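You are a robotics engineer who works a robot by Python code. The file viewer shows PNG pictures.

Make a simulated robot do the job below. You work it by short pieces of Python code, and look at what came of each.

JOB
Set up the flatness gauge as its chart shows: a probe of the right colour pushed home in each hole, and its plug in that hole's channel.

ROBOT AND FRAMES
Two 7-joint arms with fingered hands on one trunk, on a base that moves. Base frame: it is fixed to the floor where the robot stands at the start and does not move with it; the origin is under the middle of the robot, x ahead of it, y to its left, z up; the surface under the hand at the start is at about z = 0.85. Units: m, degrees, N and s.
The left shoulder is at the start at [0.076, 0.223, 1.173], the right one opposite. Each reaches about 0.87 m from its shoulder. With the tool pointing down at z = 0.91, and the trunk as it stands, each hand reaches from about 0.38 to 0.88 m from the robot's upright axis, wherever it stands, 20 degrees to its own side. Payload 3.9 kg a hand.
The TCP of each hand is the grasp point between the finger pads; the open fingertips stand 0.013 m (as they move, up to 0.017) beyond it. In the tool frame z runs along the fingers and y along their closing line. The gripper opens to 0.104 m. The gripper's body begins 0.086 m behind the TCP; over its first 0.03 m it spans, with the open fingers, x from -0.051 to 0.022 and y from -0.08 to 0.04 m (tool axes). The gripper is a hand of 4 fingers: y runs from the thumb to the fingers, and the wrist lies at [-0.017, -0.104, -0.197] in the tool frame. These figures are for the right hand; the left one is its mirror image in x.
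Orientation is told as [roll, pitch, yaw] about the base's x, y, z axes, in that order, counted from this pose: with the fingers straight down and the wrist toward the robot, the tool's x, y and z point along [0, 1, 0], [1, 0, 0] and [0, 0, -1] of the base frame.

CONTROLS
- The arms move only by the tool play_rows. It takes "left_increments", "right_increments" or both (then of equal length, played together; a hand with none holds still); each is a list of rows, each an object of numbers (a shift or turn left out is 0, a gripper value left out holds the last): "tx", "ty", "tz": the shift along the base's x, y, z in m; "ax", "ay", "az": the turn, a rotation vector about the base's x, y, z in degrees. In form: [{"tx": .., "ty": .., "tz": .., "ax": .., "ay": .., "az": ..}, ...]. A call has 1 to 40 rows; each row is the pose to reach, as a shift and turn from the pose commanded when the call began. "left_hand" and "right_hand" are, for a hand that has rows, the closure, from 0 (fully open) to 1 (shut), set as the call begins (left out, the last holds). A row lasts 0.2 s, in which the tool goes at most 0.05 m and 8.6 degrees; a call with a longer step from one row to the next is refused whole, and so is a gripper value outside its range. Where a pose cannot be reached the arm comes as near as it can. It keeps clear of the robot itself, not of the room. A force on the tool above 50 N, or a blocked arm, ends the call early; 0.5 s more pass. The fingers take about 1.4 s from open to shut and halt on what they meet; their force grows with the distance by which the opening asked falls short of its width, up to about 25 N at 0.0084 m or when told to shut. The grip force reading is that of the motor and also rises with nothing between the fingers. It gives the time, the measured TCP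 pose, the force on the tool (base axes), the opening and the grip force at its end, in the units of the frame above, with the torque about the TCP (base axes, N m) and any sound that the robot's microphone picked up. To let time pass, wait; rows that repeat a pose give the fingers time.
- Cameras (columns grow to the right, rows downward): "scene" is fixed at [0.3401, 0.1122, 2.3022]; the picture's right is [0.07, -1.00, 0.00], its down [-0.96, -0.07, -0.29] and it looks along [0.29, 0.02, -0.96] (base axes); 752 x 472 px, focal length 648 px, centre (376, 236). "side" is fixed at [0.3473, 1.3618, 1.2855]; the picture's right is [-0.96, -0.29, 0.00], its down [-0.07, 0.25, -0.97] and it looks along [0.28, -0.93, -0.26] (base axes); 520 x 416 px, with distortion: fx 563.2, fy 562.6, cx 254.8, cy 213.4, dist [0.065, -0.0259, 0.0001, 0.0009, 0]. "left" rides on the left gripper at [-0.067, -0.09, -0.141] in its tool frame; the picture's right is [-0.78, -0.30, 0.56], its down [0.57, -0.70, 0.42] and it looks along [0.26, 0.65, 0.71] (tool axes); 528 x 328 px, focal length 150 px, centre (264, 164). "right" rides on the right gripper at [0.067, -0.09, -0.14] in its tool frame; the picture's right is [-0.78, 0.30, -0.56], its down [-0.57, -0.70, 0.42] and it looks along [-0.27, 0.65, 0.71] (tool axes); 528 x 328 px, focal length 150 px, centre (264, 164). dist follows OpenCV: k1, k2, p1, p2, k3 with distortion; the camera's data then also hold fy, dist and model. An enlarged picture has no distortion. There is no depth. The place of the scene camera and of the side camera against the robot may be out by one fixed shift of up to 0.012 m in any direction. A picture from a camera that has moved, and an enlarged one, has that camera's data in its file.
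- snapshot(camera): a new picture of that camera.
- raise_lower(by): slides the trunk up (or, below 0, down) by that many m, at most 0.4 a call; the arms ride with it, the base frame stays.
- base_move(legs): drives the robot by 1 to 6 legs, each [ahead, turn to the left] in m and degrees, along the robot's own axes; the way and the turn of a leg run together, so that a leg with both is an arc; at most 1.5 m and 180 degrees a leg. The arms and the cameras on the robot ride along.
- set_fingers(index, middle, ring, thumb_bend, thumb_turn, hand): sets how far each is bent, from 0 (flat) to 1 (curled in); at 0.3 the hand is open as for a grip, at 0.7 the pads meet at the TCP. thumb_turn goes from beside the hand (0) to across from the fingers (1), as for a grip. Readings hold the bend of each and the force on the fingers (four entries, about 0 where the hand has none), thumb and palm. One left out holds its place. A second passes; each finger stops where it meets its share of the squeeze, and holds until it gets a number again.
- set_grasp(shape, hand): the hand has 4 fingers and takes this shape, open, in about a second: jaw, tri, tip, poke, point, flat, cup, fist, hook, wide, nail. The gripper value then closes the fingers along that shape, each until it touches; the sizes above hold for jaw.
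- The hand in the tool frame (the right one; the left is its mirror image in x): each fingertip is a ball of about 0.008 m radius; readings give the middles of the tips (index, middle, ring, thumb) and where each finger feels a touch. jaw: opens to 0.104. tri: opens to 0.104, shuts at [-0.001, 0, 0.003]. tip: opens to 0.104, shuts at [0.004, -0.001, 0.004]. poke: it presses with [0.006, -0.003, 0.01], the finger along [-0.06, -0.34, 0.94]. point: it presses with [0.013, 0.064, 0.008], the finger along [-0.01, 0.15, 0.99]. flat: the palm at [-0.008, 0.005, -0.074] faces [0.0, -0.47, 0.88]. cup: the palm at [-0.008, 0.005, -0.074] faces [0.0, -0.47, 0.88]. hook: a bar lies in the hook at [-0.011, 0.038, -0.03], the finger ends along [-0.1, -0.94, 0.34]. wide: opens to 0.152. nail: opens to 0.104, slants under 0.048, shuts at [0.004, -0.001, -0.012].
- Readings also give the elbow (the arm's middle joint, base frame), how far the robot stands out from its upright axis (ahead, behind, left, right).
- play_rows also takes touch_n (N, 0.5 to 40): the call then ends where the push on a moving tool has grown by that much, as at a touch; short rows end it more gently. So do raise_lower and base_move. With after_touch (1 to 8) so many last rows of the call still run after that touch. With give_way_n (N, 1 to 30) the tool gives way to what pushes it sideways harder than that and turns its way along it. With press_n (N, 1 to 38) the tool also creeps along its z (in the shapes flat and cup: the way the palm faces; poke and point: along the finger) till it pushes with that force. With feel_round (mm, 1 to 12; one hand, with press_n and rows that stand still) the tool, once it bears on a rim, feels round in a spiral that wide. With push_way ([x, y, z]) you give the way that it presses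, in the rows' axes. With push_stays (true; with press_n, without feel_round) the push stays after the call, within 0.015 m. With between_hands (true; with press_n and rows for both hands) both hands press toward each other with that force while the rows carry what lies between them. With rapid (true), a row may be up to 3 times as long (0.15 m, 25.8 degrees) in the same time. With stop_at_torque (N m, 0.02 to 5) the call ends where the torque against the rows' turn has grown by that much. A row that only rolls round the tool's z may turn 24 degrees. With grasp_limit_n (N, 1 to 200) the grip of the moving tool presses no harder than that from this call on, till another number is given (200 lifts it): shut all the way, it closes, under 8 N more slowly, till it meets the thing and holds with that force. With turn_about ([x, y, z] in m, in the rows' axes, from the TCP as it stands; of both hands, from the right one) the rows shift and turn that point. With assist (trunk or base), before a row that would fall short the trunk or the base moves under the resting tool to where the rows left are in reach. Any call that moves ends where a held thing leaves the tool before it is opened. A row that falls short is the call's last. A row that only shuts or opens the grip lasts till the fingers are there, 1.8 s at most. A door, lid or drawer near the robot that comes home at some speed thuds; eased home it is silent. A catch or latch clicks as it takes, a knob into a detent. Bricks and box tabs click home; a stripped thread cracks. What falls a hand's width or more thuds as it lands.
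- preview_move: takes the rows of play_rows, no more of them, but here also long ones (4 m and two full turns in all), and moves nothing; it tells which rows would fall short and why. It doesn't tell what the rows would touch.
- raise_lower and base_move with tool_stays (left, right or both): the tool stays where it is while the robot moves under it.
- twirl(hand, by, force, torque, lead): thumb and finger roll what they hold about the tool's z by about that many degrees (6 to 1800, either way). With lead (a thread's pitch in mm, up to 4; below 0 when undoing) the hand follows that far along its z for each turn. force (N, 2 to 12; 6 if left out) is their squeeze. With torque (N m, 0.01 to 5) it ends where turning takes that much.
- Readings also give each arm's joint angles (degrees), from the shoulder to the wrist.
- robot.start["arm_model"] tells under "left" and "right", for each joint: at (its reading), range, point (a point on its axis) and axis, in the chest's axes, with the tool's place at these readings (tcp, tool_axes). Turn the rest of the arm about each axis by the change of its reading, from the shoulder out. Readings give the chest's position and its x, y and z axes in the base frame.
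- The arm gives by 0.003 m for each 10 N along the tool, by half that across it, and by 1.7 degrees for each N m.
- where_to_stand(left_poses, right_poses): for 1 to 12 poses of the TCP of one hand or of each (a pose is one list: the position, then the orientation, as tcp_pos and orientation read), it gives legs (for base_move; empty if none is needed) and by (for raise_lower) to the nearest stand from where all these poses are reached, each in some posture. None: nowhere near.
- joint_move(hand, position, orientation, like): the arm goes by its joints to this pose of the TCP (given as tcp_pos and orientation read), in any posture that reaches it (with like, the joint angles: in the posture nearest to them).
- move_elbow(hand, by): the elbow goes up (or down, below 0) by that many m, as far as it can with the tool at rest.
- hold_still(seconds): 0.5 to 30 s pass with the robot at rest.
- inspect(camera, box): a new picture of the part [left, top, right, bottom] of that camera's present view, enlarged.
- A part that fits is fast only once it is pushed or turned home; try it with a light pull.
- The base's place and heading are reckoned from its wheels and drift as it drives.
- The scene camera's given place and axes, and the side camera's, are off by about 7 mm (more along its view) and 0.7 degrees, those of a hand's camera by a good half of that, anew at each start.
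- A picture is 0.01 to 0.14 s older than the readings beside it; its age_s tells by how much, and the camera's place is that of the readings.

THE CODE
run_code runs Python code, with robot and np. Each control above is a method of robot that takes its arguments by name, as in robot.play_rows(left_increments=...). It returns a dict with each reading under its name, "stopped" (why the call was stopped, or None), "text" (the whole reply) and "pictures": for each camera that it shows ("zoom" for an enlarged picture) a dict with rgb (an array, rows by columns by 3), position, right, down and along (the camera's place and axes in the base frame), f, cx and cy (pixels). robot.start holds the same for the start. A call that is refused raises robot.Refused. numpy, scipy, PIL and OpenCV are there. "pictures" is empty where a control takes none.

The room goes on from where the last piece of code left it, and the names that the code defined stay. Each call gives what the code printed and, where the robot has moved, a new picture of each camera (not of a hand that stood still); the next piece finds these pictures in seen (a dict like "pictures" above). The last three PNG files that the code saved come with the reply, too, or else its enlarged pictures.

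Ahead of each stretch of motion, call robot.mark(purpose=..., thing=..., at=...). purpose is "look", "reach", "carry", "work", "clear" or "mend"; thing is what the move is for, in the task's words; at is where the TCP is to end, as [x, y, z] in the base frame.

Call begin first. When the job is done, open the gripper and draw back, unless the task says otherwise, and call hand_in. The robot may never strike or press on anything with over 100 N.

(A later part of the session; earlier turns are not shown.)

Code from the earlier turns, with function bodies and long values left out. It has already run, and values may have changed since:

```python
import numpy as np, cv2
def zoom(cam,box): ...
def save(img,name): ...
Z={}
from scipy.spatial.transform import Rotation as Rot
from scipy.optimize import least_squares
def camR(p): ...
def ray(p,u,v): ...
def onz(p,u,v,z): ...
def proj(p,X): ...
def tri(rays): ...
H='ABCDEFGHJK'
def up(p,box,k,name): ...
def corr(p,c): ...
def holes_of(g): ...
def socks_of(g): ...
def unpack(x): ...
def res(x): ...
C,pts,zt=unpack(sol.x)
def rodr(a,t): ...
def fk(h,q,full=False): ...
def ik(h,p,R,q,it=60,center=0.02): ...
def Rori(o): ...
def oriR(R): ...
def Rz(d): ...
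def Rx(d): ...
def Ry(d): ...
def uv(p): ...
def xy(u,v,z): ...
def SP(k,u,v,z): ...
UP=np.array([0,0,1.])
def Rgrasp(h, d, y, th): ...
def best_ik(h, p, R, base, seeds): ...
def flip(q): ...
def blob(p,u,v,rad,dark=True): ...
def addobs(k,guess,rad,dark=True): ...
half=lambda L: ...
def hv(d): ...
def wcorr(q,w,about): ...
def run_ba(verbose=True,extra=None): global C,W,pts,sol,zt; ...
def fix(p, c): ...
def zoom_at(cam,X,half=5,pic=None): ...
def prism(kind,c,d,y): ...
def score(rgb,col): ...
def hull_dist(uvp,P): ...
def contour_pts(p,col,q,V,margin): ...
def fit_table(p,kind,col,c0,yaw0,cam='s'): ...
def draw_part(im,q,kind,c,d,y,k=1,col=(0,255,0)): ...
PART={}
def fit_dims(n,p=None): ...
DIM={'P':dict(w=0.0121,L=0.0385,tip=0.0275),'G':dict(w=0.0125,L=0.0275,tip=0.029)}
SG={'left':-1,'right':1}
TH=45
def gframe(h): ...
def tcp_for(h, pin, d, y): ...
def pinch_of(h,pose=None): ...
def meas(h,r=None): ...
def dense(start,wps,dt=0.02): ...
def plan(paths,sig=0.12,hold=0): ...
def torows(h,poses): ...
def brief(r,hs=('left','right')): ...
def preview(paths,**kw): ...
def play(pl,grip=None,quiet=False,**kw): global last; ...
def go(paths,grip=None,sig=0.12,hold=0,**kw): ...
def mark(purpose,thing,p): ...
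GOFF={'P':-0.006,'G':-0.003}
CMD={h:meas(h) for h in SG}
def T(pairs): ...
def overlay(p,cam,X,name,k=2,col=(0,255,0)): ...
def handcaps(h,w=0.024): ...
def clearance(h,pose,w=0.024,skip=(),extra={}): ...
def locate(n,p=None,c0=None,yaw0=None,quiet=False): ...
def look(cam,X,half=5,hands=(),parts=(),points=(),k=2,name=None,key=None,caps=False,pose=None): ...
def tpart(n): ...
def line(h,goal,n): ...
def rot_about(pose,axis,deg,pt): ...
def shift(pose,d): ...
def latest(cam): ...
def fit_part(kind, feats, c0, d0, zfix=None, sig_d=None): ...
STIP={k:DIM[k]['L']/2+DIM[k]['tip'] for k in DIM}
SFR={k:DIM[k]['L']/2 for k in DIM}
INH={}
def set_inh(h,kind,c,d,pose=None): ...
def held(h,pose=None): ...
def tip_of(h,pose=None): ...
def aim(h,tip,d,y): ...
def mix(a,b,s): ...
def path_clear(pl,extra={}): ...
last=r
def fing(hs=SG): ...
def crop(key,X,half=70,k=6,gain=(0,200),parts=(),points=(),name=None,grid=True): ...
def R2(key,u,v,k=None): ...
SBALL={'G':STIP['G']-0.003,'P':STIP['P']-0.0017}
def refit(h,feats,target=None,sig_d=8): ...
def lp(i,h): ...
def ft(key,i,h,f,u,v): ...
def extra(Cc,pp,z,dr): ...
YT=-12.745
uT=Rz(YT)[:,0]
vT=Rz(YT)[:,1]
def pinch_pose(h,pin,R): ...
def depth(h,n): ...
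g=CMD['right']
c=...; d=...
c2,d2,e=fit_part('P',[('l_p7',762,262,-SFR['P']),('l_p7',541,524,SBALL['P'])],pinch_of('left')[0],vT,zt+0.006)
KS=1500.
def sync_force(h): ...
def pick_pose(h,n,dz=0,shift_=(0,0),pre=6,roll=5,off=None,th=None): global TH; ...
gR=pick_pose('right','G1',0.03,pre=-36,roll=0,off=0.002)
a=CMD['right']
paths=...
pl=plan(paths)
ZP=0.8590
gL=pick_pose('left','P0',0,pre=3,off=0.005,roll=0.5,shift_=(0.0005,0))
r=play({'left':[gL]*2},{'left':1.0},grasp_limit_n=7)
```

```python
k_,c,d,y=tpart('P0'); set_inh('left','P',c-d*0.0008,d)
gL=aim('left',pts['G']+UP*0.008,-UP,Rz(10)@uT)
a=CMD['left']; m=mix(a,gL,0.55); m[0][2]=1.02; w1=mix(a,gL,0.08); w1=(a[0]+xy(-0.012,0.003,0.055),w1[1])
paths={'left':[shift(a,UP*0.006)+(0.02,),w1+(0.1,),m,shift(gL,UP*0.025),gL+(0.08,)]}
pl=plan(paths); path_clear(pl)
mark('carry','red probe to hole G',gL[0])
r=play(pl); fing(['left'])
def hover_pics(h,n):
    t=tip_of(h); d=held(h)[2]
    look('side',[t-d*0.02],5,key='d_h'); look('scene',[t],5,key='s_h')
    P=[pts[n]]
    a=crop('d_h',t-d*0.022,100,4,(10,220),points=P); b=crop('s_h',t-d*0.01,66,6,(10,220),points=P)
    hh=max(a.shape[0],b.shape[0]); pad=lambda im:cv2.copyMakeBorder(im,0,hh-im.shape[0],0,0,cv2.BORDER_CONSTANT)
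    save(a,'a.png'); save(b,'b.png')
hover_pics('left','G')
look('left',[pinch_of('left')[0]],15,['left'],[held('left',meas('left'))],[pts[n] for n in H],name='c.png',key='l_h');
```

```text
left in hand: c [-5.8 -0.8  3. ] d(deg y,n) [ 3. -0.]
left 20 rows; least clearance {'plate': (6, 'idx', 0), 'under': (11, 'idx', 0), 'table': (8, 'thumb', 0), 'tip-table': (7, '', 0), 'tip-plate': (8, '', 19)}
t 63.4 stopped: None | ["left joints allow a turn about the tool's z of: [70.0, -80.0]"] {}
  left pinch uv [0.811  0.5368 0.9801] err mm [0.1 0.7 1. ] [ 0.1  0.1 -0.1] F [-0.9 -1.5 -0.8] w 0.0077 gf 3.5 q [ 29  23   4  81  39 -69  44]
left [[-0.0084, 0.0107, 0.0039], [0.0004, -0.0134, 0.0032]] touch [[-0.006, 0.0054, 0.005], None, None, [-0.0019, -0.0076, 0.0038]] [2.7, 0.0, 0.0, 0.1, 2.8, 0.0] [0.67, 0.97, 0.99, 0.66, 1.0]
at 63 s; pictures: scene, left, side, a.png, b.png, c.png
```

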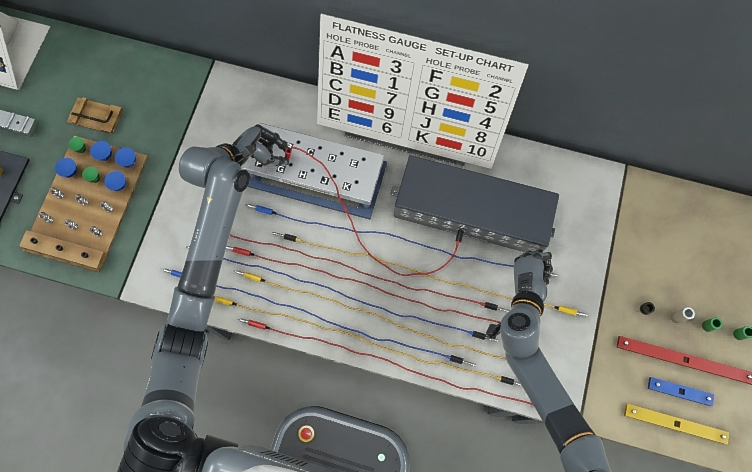

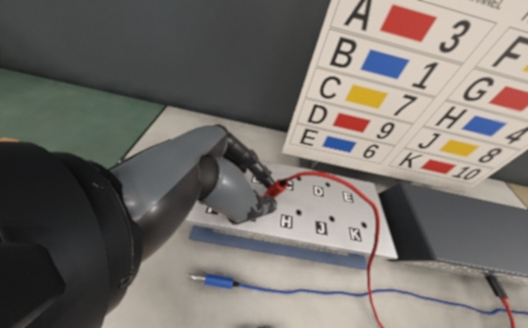

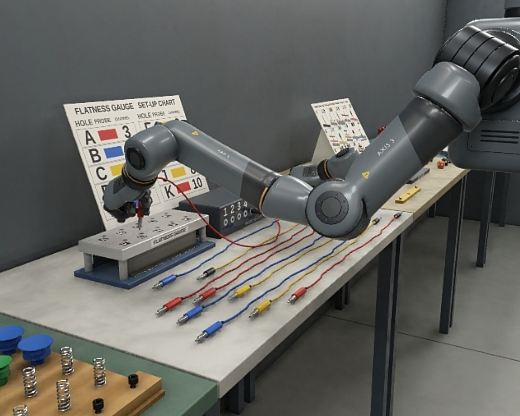

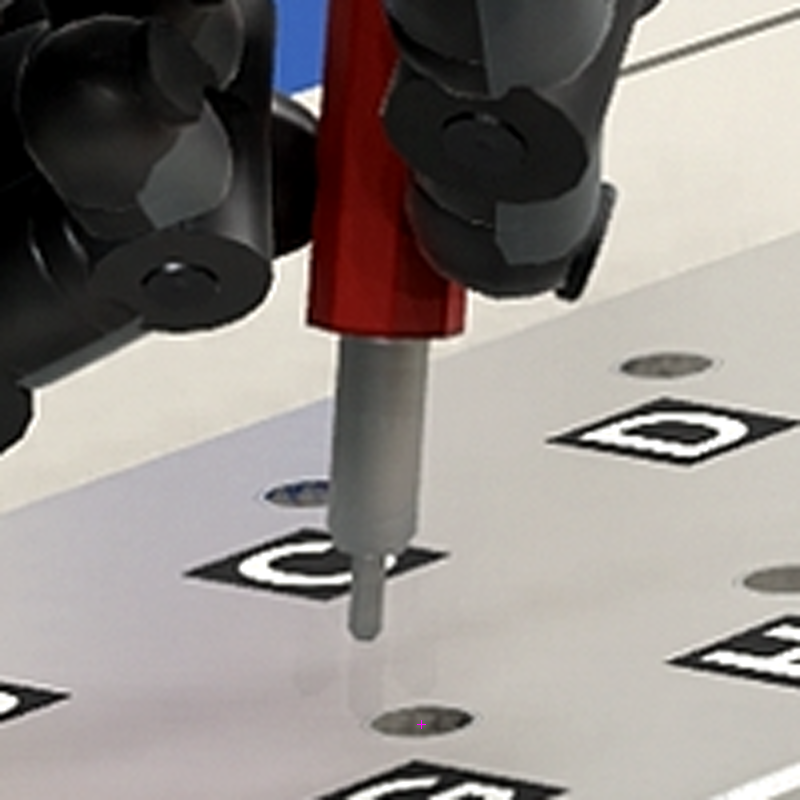

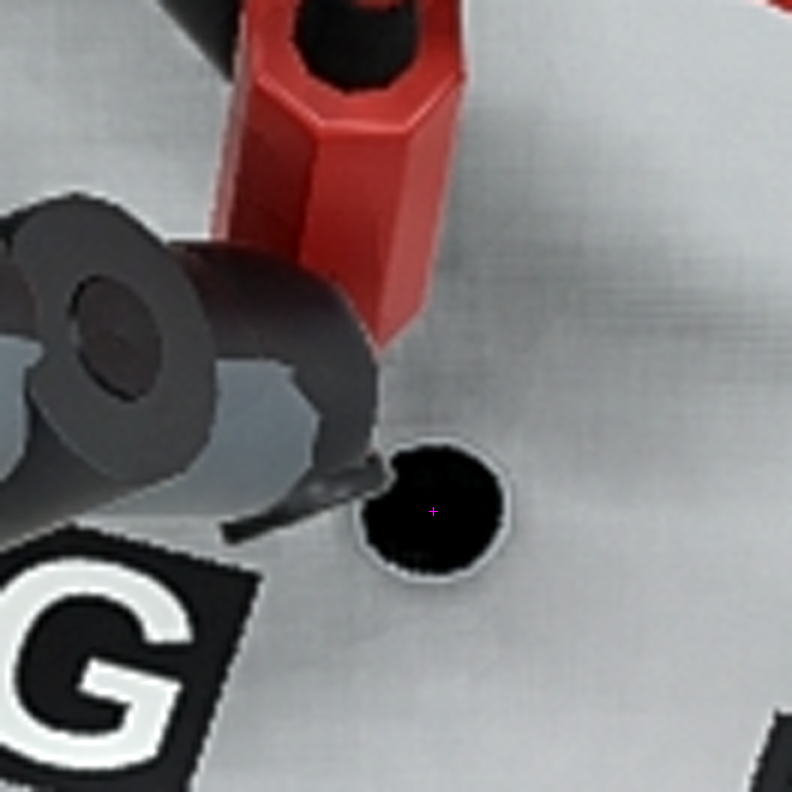

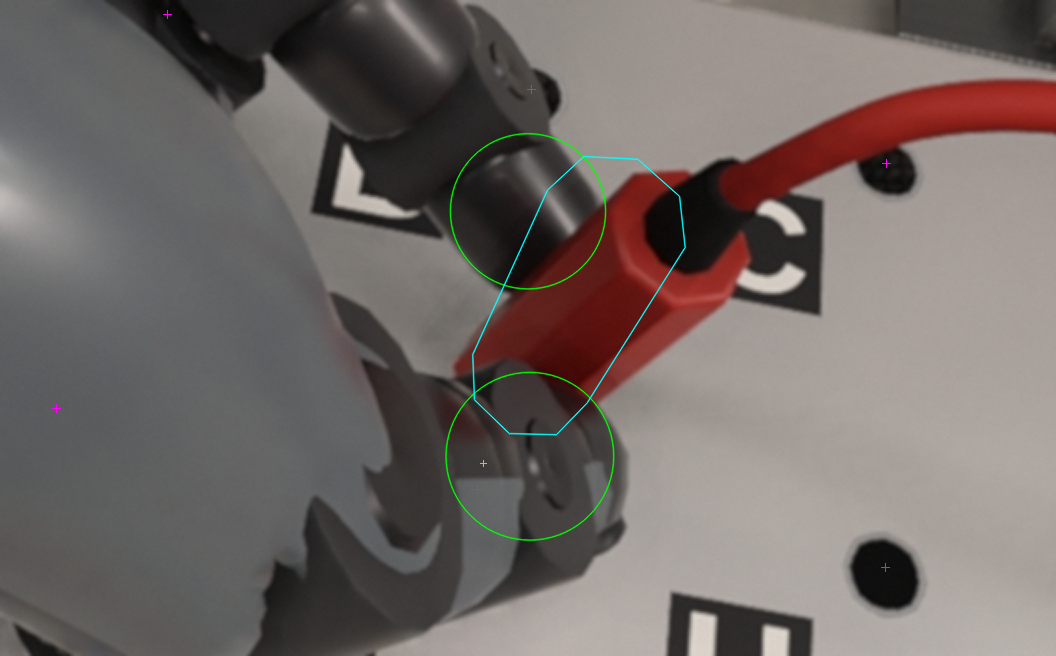

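```python
def fit_part(kind,feats,c0,d0,zfix=None,sig_d=None):
    def unp(x):
        d=d0+x[3]*e1+x[4]*e2; return x[:3],d/np.linalg.norm(d)
    d0=d0/np.linalg.norm(d0); e1=np.cross(d0,UP if abs(d0[2])<0.8 else uT); e1/=np.linalg.norm(e1); e2=np.cross(d0,e1)
    RY=[R2(f[0],f[1],f[2]) for f in feats]
    def rs(x,rep=False):
        c,d=unp(x); r=[]
        for (key,u,v,s),(o,w) in zip(feats,RY):
            sg=0.0004 if key[0] in 'sd' else 0.0012
            if s is None:
                n=np.cross(w,d); e=np.array([(c-o)@n/np.linalg.norm(n)])
            else: e=np.cross(c+d*s-o,w)
            r.append(np.linalg.norm(e)*1000 if rep else e/sg)
        if rep: return np.round(r,1)
        r.append((c-c0)/0.01); r.append(x[3:]/np.radians(sig_d or 10))
        if zfix is not None: r.append([(c[2]-zfix)/0.0005,d[2]/0.005])
        return np.concatenate(r)
    s=least_squares(rs,np.r_[c0,0,0],x_scale=0.001); c,d=unp(s.x)
    return c,d,rs(s.x,True)
def refit(h,feats,target=None,sig_d=15):
    k,c0,d0,y=held(h); c,d,e=fit_part(k,feats,c0,d0,sig_d=sig_d); print('res mm',e)
    set_inh(h,k,c,d); t=c+d*STIP[k]
    print('dir uv',np.round(np.degrees(uv(d)),1),'tip-target mm',np.round(uv(t-pts[target])*1000,1) if target else uv(t))
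def show_fit(h,keys,name='a.png',s=0.6):
    ims=[]
    for key in keys:
        z=Z[key]; im=z['rgb'].copy(); draw_part(im,fix(z,z['cam']),*held(h),1,(0,255,255)); ims.append(cv2.resize(im,(int(480*im.shape[1]/im.shape[0]),480),interpolation=cv2.INTER_AREA))
    save(np.hstack(ims),name)
refit('left',[('d_hc',365,627,SBALL['P']),('d_hc',387,322,SFR['P']),('d_hc',374,520,None),('s_hc',358,35,-SFR['P']),('s_hc',319,265,None),('l_h',684,238,-SFR['P'])],'G')
show_fit('left',['d_hc','s_hc','l_h'])
```

```text
res mm [0.8 0.8 0.1 0.2 0.1 0.9]
left in hand: c [-7.3 -1.2  4.2] d(deg y,n) [  3.6 -11.4]
dir uv [ -1.3  11.3 -56.2] tip-target mm [-1.2  7.9 10.4]
at 63 s; pictures: a.png
```

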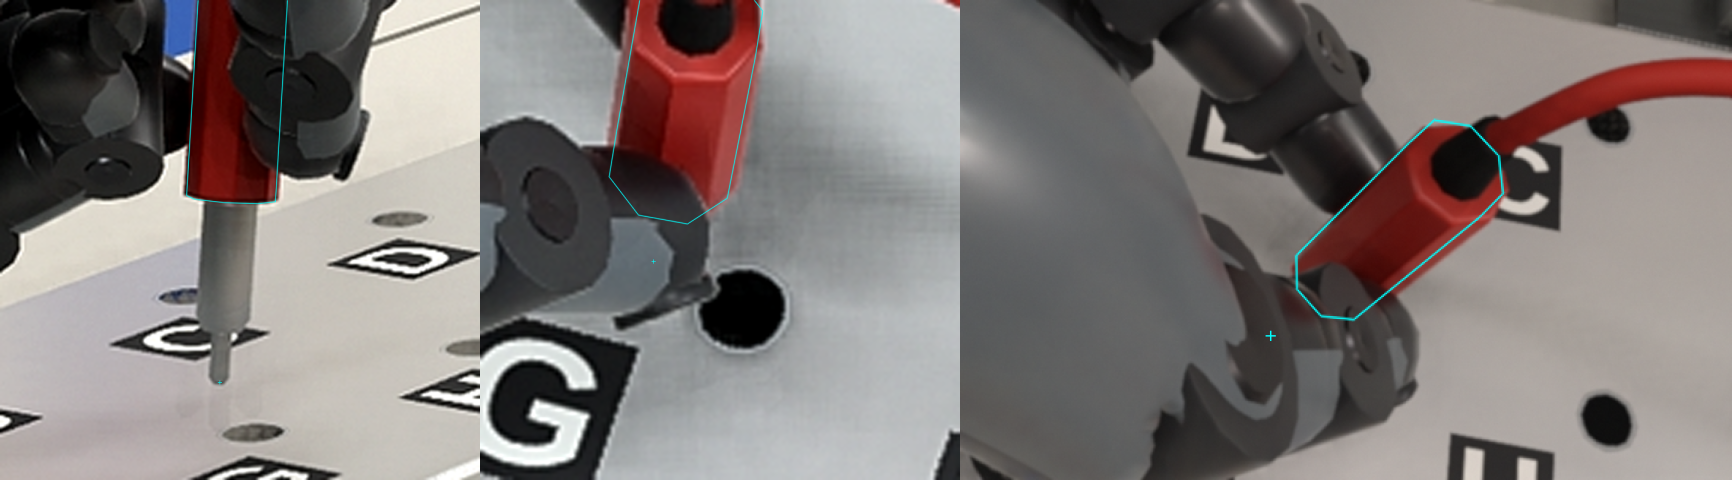

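```python
DIM['P']['tip']=0.0262; STIP={k:DIM[k]['L']/2+DIM[k]['tip'] for k in DIM}; SBALL={'G':STIP['G']-0.003,'P':STIP['P']-0.0015}
refit('left',[('d_hc',365,627,SBALL['P']),('d_hc',387,322,SFR['P']),('d_hc',374,520,None),('s_hc',358,35,-SFR['P']),('s_hc',329,265,None),('l_h',684,238,-SFR['P'])],'G')
g=aim('left',pts['G']+UP*0.002,-UP,Rz(10)@uT)
print(clearance('left',shift(g,-UP*0.014),0.012))
mark('work','red probe into hole G',g[0]-UP*0.028)
r=go({'left':[g+(0.03,20)]}); fing(['left'])
hover_pics('left','G')
look('left',[pinch_of('left')[0]],15,['left'],[held('left',meas('left'))],[pts[n] for n in H],name='c.png',key='l_h');
```

```text
res mm [1.4 1.4 0.  0.3 0.2 1. ]
left in hand: c [-6.6 -0.9  4.4] d(deg y,n) [  3.8 -10.7]
dir uv [ -1.   10.7 -56.3] tip-target mm [-0.6  7.1 10.9]
{'plate': (1, 'mr')}
t 64.8 stopped: None | ["left joints allow a turn about the tool's z of: [60.0, -80.0]"] {}
  left pinch uv [0.8109 0.5373 0.9723] err mm [0.1 1.1 2. ] [ 0.1 -0.   0.2] F [-1.2  0.1  0.1] w 0.0077 gf 2.9 q [ 28  21   9  78  47 -66  41]
left [[-0.0084, 0.0107, 0.0039], [0.0004, -0.0134, 0.0032]] touch [[-0.0061, 0.0052, 0.0047], None, None, [-0.0018, -0.008, 0.0043]] [2.7, 0.0, 0.1, 0.0, 2.7, 0.0] [0.67, 0.97, 0.99, 0.66, 1.0]
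at 65 s; pictures: scene, left, side, a.png, b.png, c.png
```

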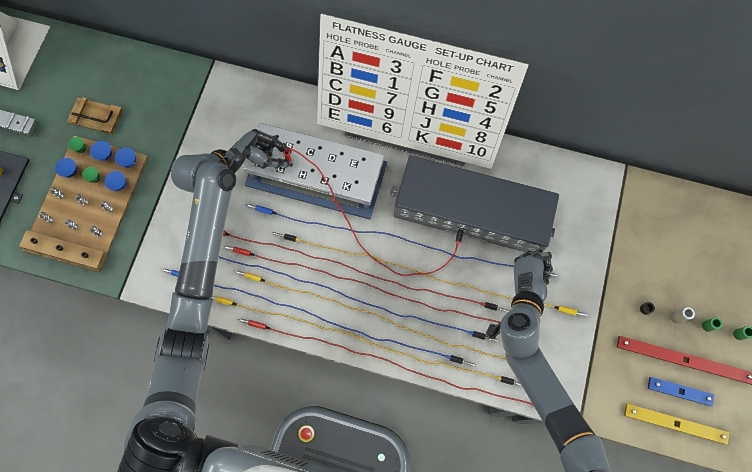

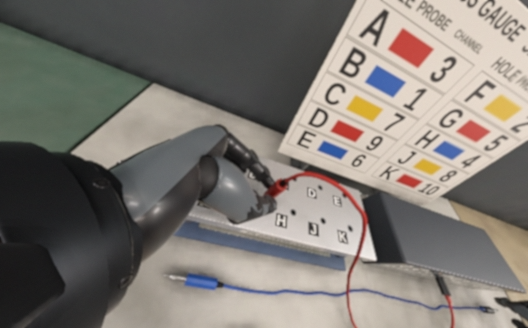

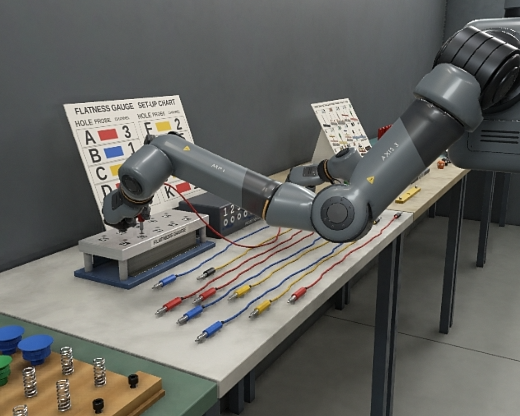

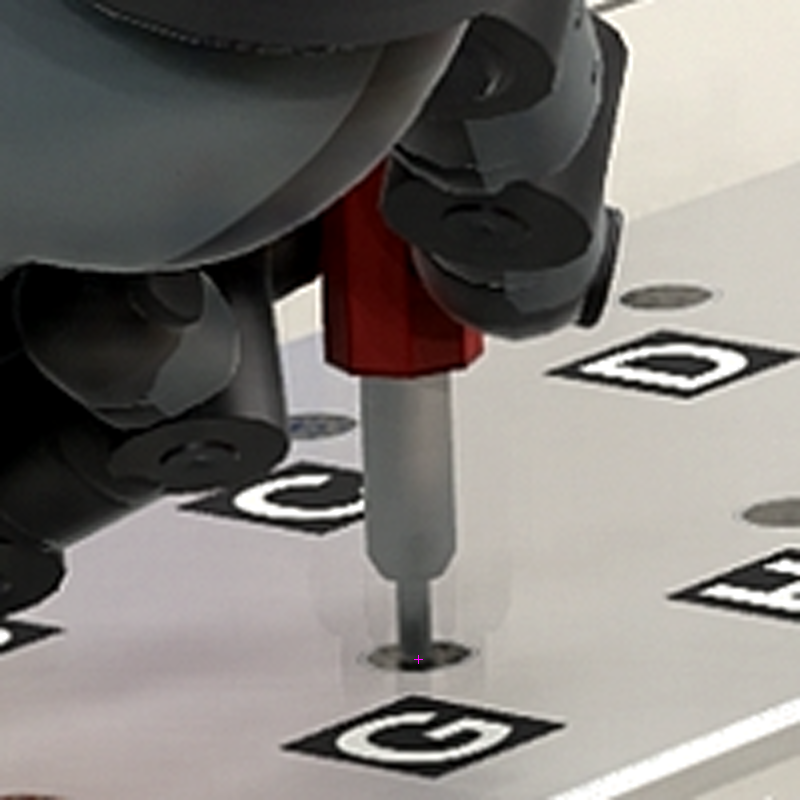

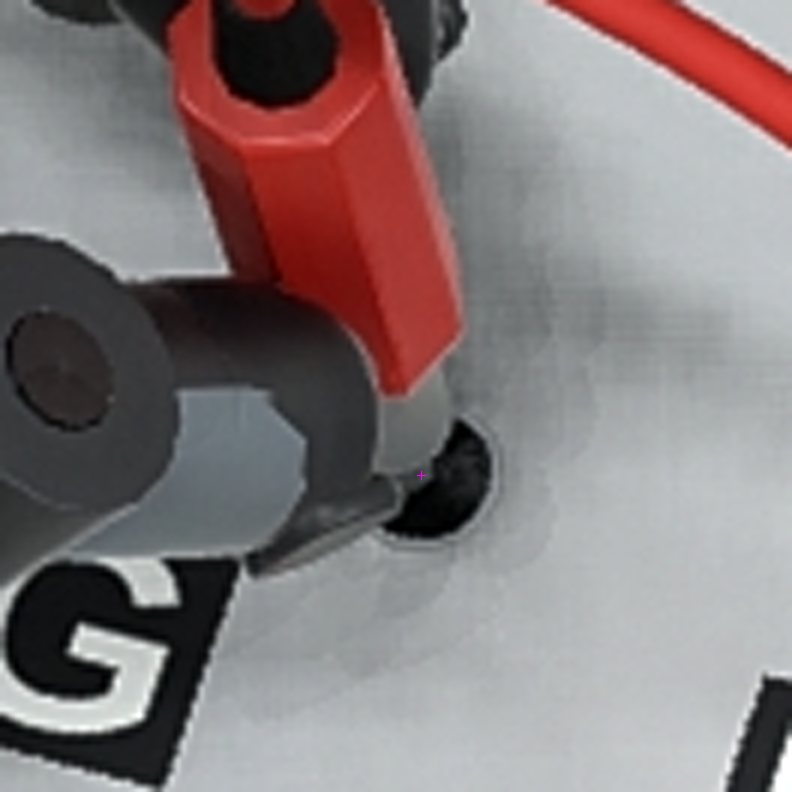

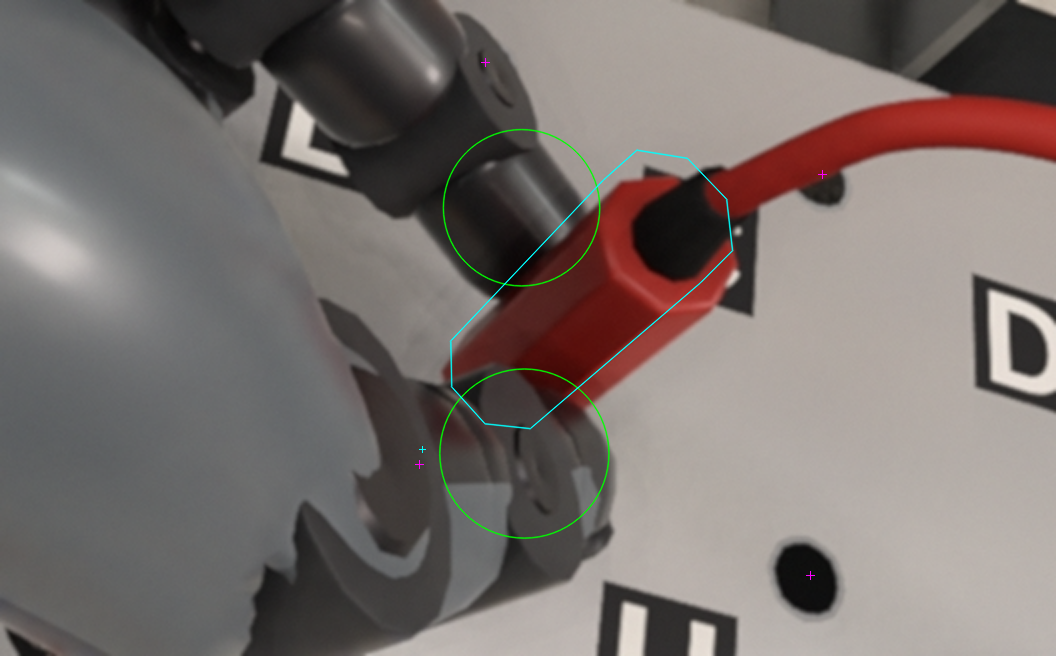

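```python
DIM['P']['tip']=0.029; STIP={k:DIM[k]['L']/2+DIM[k]['tip'] for k in DIM}; SBALL={'G':STIP['G']-0.003,'P':STIP['P']-0.0015}
set_inh('left','P',pts['G']+UP*(STIP['P']-0.0005),-UP)
g=CMD['left']; pin,_,yv=pinch_of('left'); ax=np.cross(np.cross(UP,yv),UP)
def lean(pose,deg,dz):
    p=rot_about(pose,ax,deg,pinch_of('left',pose)[0]); return shift(p,-UP*dz)
for s in (1,-1): print(s,clearance('left',lean(g,s*11,0.02),0.012))
```

```text
left in hand: c [-6.9 -0.9  4.4] d(deg y,n) [  3.8 -10.7]
1 {'plate': (5, 'mr')}
-1 {'plate': (-16, 'mr'), 'under': (6, 'mr')}
at 65 s; pictures: none, as the robot has not moved
```

```python
rows=[lean(g,a_,z_) for a_,z_ in [(0,0.003),(0,0.006),(0,0.008),(1,0.010),(4,0.012),(7,0.014),(10,0.016),(12,0.018),(13,0.020)]]
r=play({'left':rows},touch_n=2.5); fing(['left'])
pin=pinch_of('left',meas('left'))[0]; print('pinch above plate',uv(pin-pts['G'])*1000)
set_inh('left','P',np.r_[pts['G'][:2],pin[2]+0.0069],-UP)
look('side',[pts['G']+UP*0.02],5,['left'],[held('left')],key='d_h',name='a.png',k=2)
look('left',[pinch_of('left')[0]],15,['left'],[held('left',meas('left'))],[pts[n] for n in H],name='c.png',key='l_h');
```

```text
t 67.2 stopped: stopped in row 9 (left hand): the force on the tool changed by as much as was asked; the commanded pose now lies on the row's line, as far along as the tool got | ["left joints allow a turn about the tool's z of: [70.0, -80.0]", "stopped in row 9 (left hand): the force on the tool changed by as much as was asked; the commanded pose now lies on the row's line, as far along as the tool got"] {}
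  left pinch uv [0.8099 0.538  0.9559] err mm [0. 0. 0.] [0. 0. 0.] F [-0.5  0.4 -1.3] w 0.0067 gf 2.7 q [ 28  22   3  79  37 -66  44]
left [[-0.0079, 0.0092, 0.0049], [0.0007, -0.0127, 0.0024]] touch [[-0.0069, 0.0041, 0.0069], None, None, [-0.0037, -0.009, 0.0048]] [2.3, 0.0, 0.1, 0.0, 1.9, 0.0] [0.68, 0.97, 0.99, 0.66, 1.0]
pinch above plate [-1.0063  4.8971 25.749 ]
left in hand: c [-7.  -0.4  4.8] d(deg y,n) [3.8 1.2]
at 67 s; pictures: scene, left, side, a.png, c.png
```

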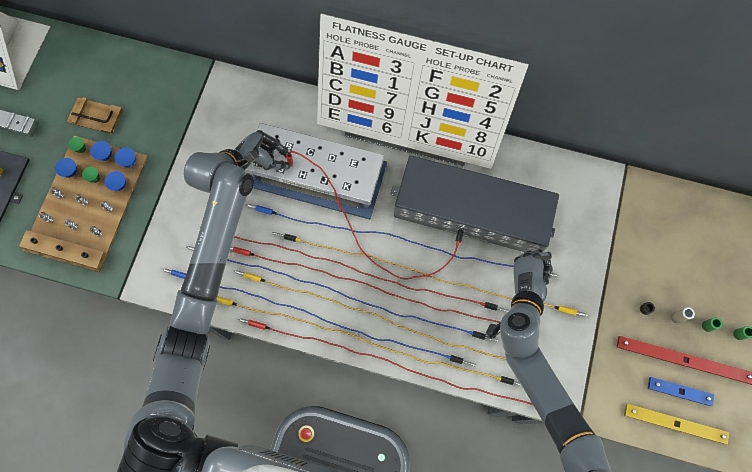

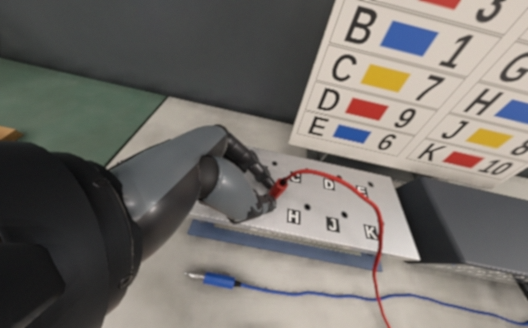

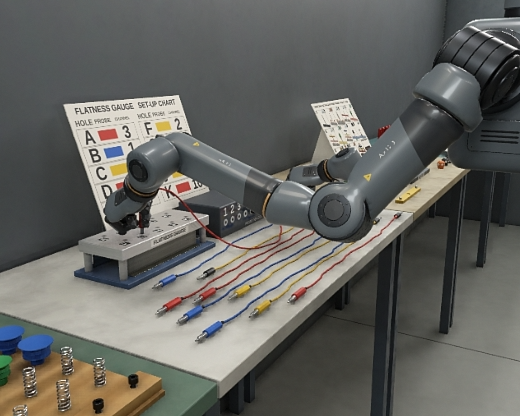

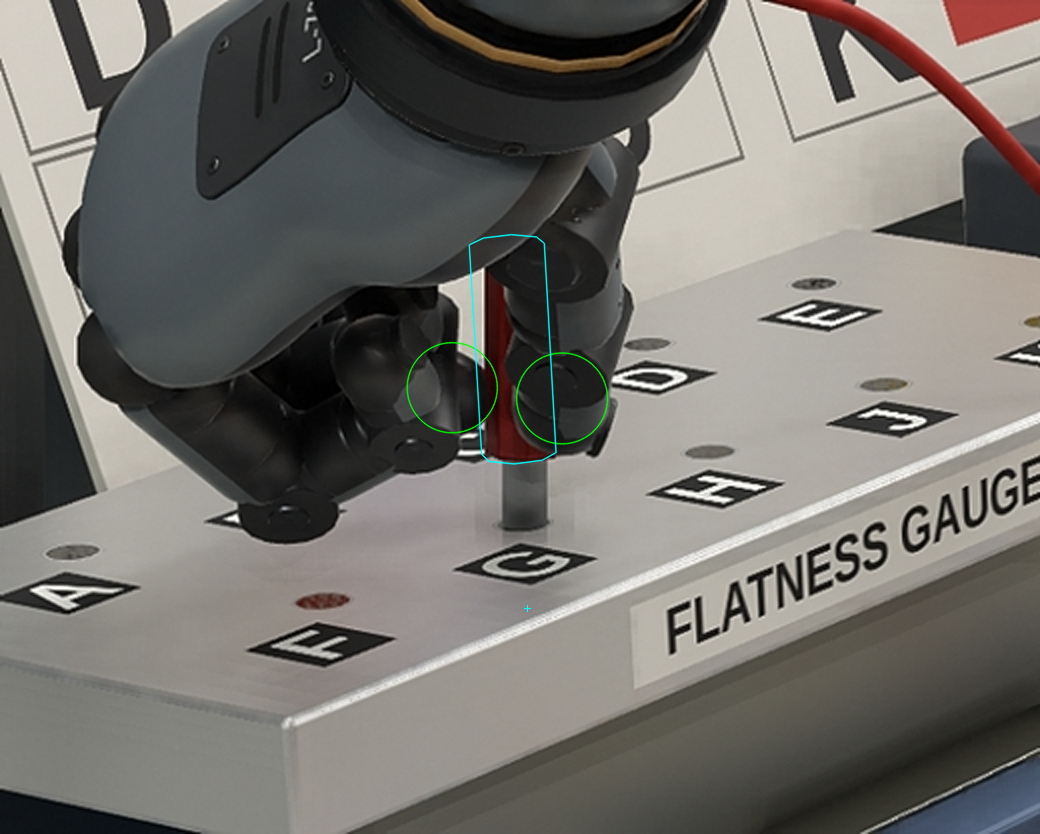

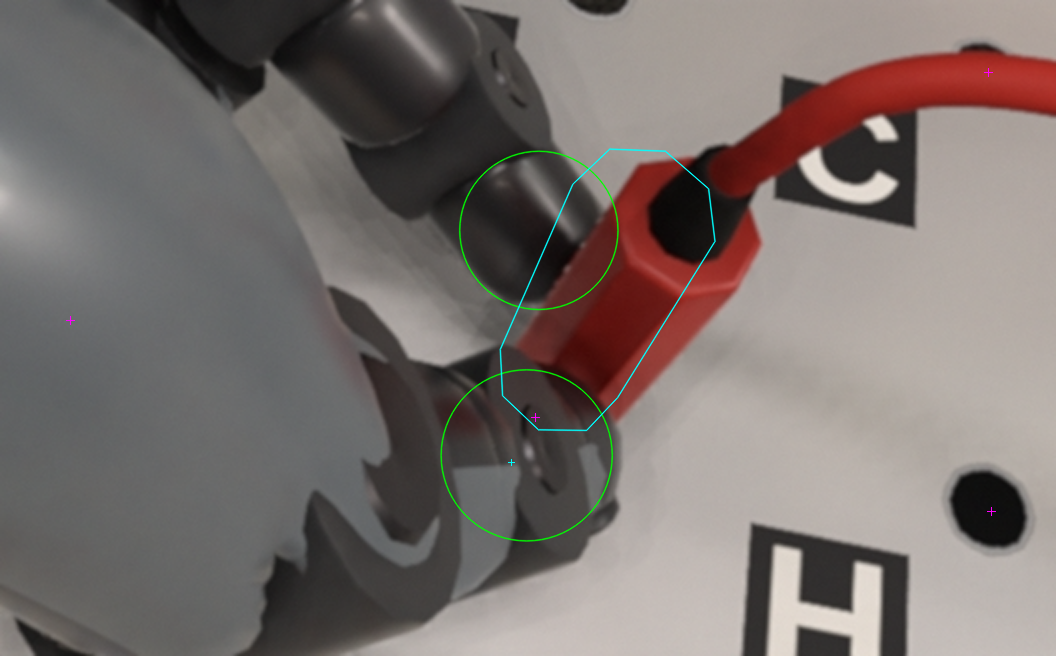

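```python
def axis_pose(h,pin,d,y,sk=7):
    o,G=gframe(h); dt=G@np.array([np.cos(np.radians(sk)),np.sin(np.radians(sk)),0]); yt=G[:,1]-dt*(G[:,1]@dt); yt/=np.linalg.norm(yt)
    y=y-d*(y@d); y=y/np.linalg.norm(y)
    R=np.stack([d,y,np.cross(d,y)],1)@np.stack([dt,yt,np.cross(dt,yt)],1).T
    return pin-R@o,R
yG=Rz(10)@uT
g=axis_pose('left',pts['G']+UP*0.040-vT*0.002,-UP,yG)
a=CMD['left']
r=play({'left':[a,a]+line('left',g,3)+[g]},{'left':0.80}); fing(['left'])
look('side',[pts['G']+UP*0.02],5,['left'],[],key='d_h',name='a.png',k=2)
look('left',[pinch_of('left')[0]],15,['left'],[],[pts[n] for n in H],name='c.png',key='l_h')
look('scene',[pts['G']],5,['left'],key='s_h'); crop('s_h',pts['G']+UP*0.03,70,6,(10,220),points=[pts['G'],pts['G']+UP*0.052,pinch_of('left')[0]],name='b.png');
```

```text
t 69.4 stopped: None | ["left joints allow a turn about the tool's z of: [70.0, -80.0]"] {}
  left pinch uv [0.8119 0.5307 0.9691] err mm [ 0.9 -0.5 -1.1] [-0.2 -0.3 -0.3] F [ 0.  -0.9  0.1] w 0.0203 gf 0.1 q [ 31  22   4  78  39 -70  45]
left [[-0.008, 0.0179, 0.0053], [0.0004, -0.019, 0.0025]] touch None [0.0, 0.0, 0.0, 0.0, 0.1, 0.0] [0.62, 0.93, 0.95, 0.61, 1.0]
at 69 s; pictures: scene, left, side, a.png, c.png, b.png
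```

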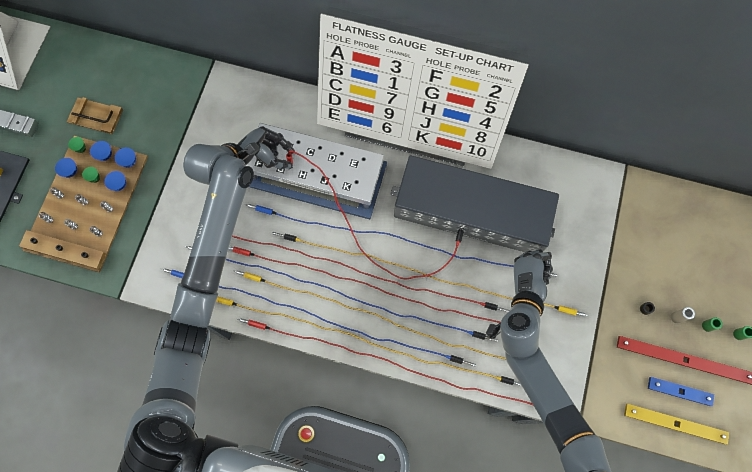

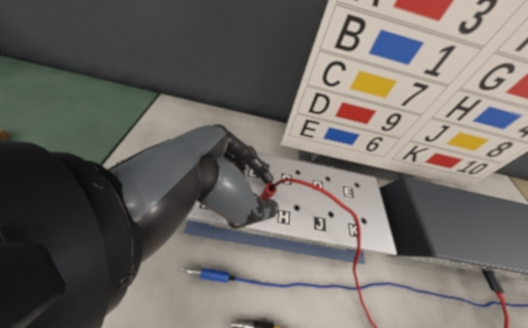

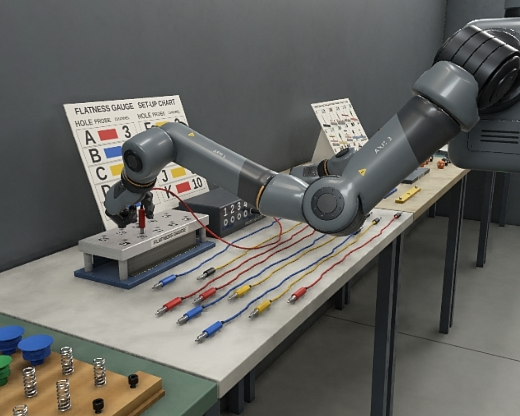

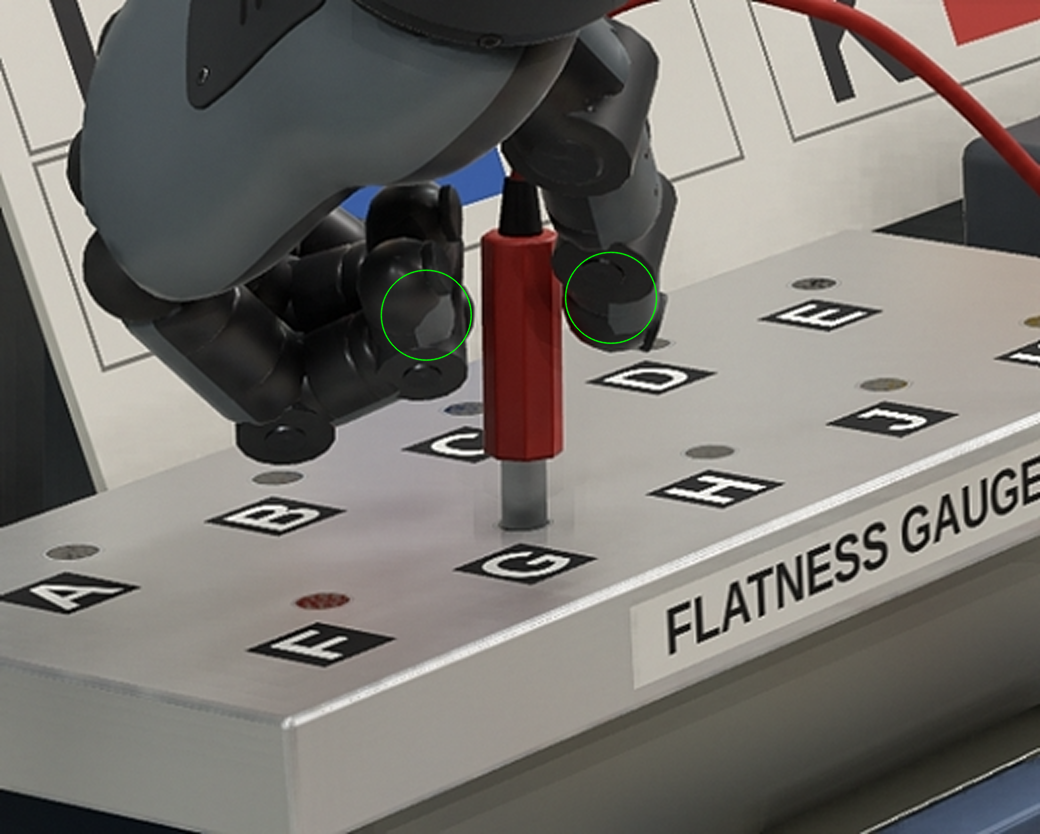

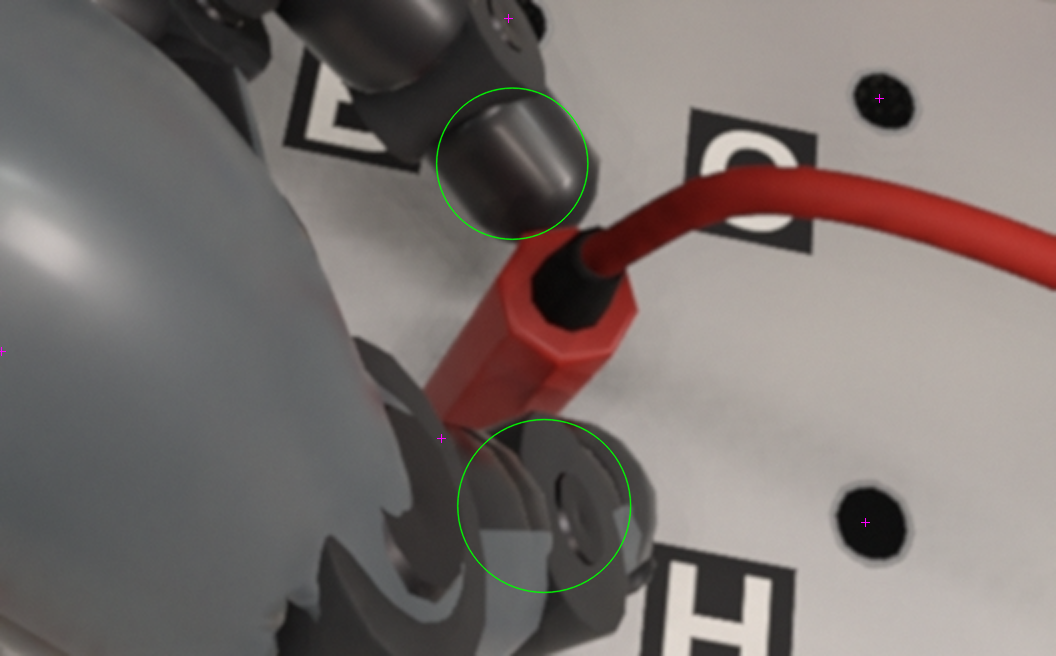

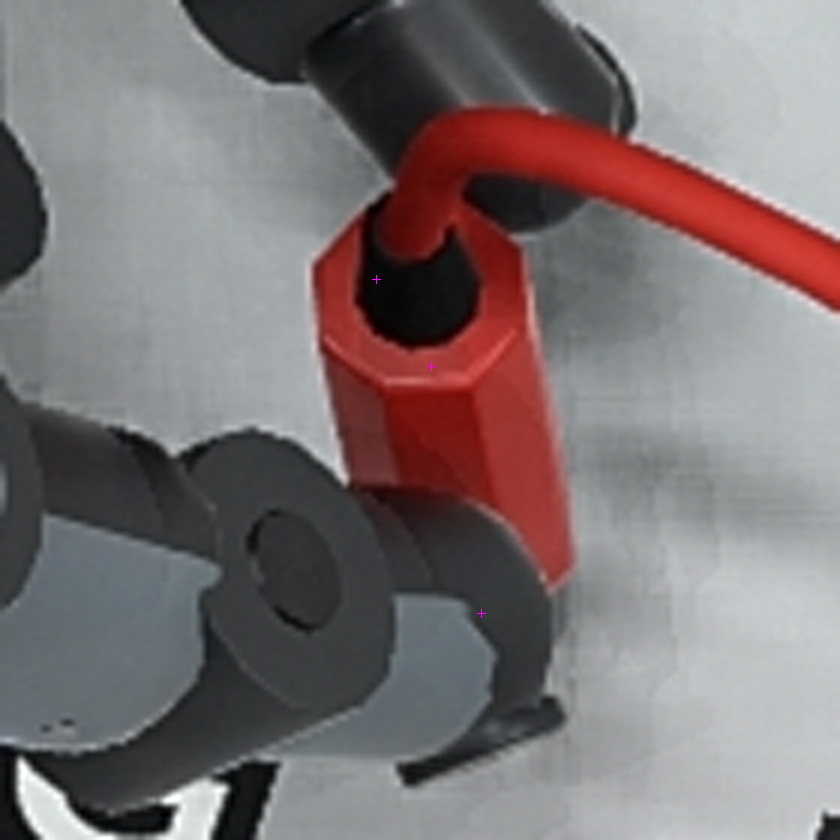

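```python
def brief(r,hs=('left','right')):
    print('t',r['time_s'],'| stop:',(r['stopped'] or '-')[:75],'|',[l for l in r['text'].split('\n') if l.startswith('heard')])
    for h in hs:
        p,R=meas(h,r); e=p-CMD[h][0]; a=np.degrees(Rot.from_matrix(R@CMD[h][1].T).as_rotvec())
        F=np.array(r.get(h+'_mean force') or r[h+'_wrist_force'])
        print(' ',h,'pinch',uv(pinch_of(h,(p,R))[0]),'err',np.round(uv(e)*1000,1),'%.1f°'%np.linalg.norm(a),'F',np.round(uv(F),1),'w',r[h+'_grip_width'],'ff',r[h+'_finger forces'],'q',np.round(r[h+'_joint angles']).astype(int))
g=CMD['left']
r=play({'left':[g]*3},{'left':1.0},grasp_limit_n=16)
g=shift(g,vT*0.0015)
rows=[shift(g,-UP*s) for s in [0.002,0.005,0.008,0.011,0.014,0.016,0.018,0.020,0.022,0.022,0.022]]
r=play({'left':rows},touch_n=22); fing(['left'])
look('side',[pts['G']+UP*0.02],5,['left'],[],key='d_h',name='a.png',k=2);
```

```text
t 71.1 | stop: - | []
  left pinch [0.8115 0.5307 0.9691] err [ 0.6 -0.4 -1.1] 0.4° F [-0.4 -0.1  0.3] w 0.0084 ff [13.5, 0.0, 0.0, 0.0, 14.4, 0.1] q [ 31  22   4  78  39 -70  45]
t 73.5 | stop: - | ['heard: snap']
  left pinch [0.8118 0.5313 0.9529] err [ 0.9 -1.4  4.6] 0.9° F [-0.6 -1.2  9.6] w 0.0085 ff [16.6, 0.1, 0.0, 0.1, 16.6, 0.1] q [ 30  22   4  76  39 -68  43]
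left [[-0.0084, 0.009, 0.0043], [0.0001, -0.0135, 0.0017]] touch [[-0.0047, 0.0053, 0.0029], None, None, [-0.0014, -0.0085, 0.0022]] [16.6, 0.1, 0.0, 0.1, 16.6, 0.1] [0.69, 1.0, 1.0, 0.66, 1.0]
at 74 s; pictures: scene, left, side, a.png
```

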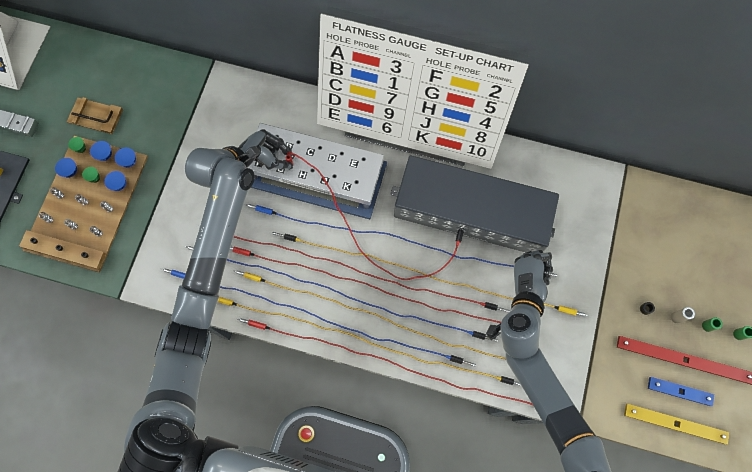

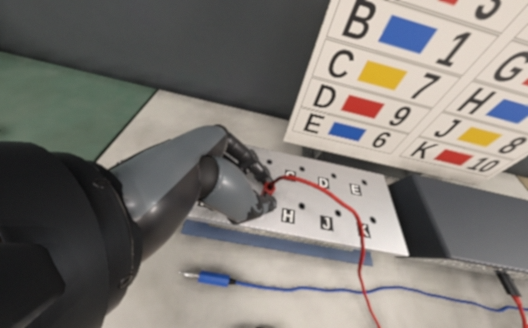

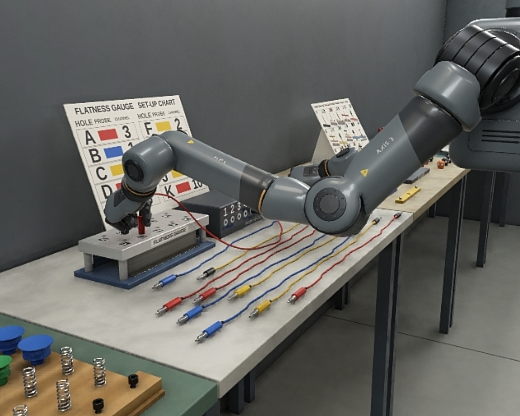

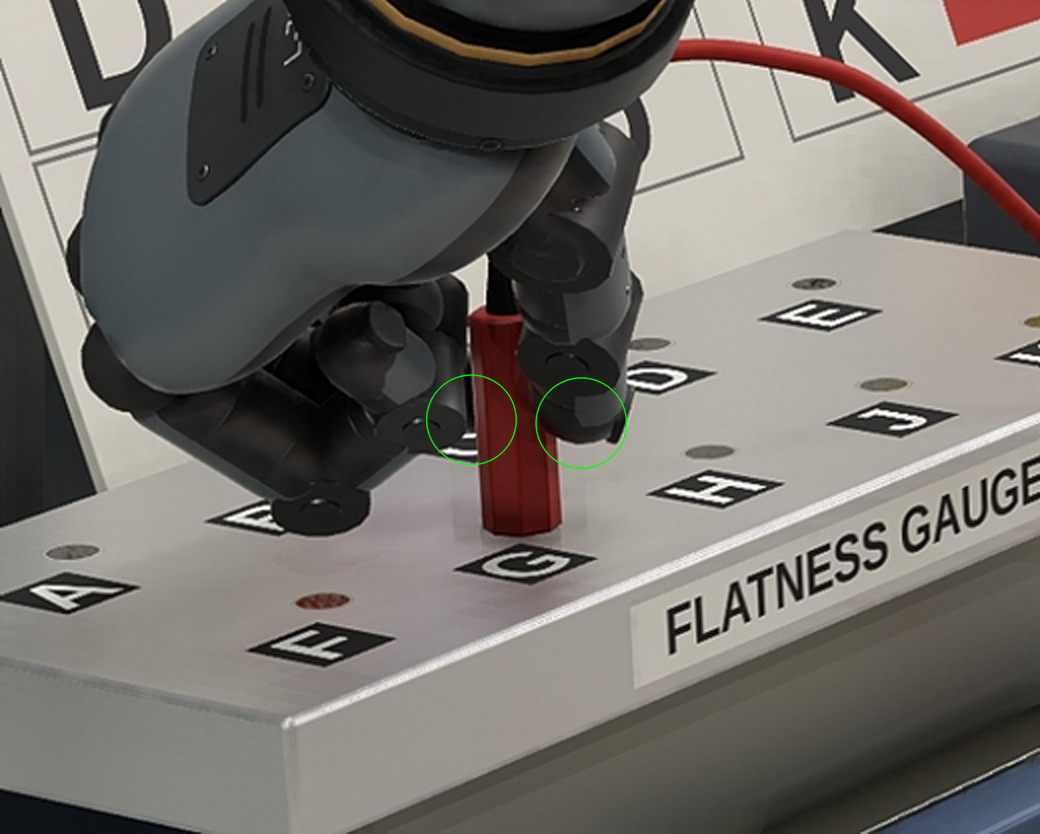

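```python
g=CMD['left']
r=play({'left':[shift(g,UP*s) for s in (0.004,0.0075,0.0085,0.0085)]})
INH.pop('left')
PROBES={}
def add_probe(n):
    p=uv(pts[n]); PROBES['pr'+n]=([p[0]-0.0055,p[1]-0.0055,0.93],[p[0]+0.0055,p[1]+0.0055,0.978])
def add_plug(n):
    p=uv(pts[n]); PROBES['pl'+n]=([p[0]-0.036,p[1]-0.006,p[2]-0.006],[p[0],p[1]+0.006,p[2]+0.006])
add_probe('G'); add_plug('5')
tiles=[locate(n) for n in ['P1','G2']]; save(np.hstack(tiles),'a.png')
GOFF={'P':-0.008,'G':-0.003}; ZP=0.8590
def pick_pose(h,n,dz=0,shift_=(0,0),pre=4,roll=1,off=None,th=None):
    global TH
    keep=TH
    if th is not None: TH=th
    c,yaw=PART[n]; d=Rz(yaw)[:,0]
    pin=c+d*(GOFF[n[0]] if off is None else off)+xy(shift_[0],shift_[1],0); pin[2]=ZP+dz
    d=Rz(yaw-SG[h]*pre)[:,0]; y=np.cross(UP,d); y=y if y@uT>0 else -y
    y=y*np.cos(np.radians(roll))-UP*np.sin(np.radians(roll))
    out=tcp_for(h,pin,d,y); TH=keep; return out
for pre in (0,4): print(clearance('left',pick_pose('left','P1',pre=pre),0.02))
a=CMD['left']; gL=pick_pose('left','P1',pre=0)
w=mix(a,gL,0.12); w=(a[0]+xy(-0.008,0.022,0.03),w[1]); m=mix(a,gL,0.7); m=(gL[0]+xy(0.0,0.03,0.11),m[1])
gR=pick_pose('right','G1',0.0012,pre=-36,off=0.002); gR2=pick_pose('right','G1',0.0012,pre=-34,off=0.002,shift_=(-0.013,0.001))
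paths={'left':[shift(a,-UP*0.002)+(0.004,),w+(0.08,),m,shift(gL,xy(-0.004,0,0.03)),shift(gL,UP*0.012)+(0.08,),gL+(0.03,)],
       'right':[gR+(0.02,),gR2+(0.008,)]}
pl=plan(paths); path_clear(pl,PROBES); print(preview(paths).split('\n')[0])
```

```text
t 74.9 | stop: - | []
  left pinch [0.8109 0.5304 0.9557] err [-0.  -2.2 -1. ] 0.3° F [-0.1 -1.5  0.7] w 0.0085 ff [14.6, 0.0, 0.1, 0.0, 14.4, 0.0] q [ 30  22   4  76  39 -69  44]
P1 uv [0.7123 0.5766 0.8561] rel yaw 89.5 res 0.68
G2 uv [0.6643 0.4966 0.8563] rel yaw 90.6 res 0.24
{'plate': (14, 'idx'), 'gbase': (11, 'idx'), 'under': (9, 'idx'), 'table': (8, 'thumb')}
{'plate': (12, 'idx'), 'gbase': (10, 'idx'), 'under': (8, 'idx'), 'table': (8, 'thumb')}
left 23 rows; least clearance {'plate': (10, 'mr', 1), 'prG': (1, 'ttip', 0), 'under': (10, 'idx', 20), 'gbase': (12, 'idx', 21), 'table': (8, 'thumb', 22)}
right 23 rows; least clearance {'box': (10, 'idx', 0), 'table': (9, 'thumb', 11)}
every row is in reach
at 75 s; pictures: scene, side, a.png
```

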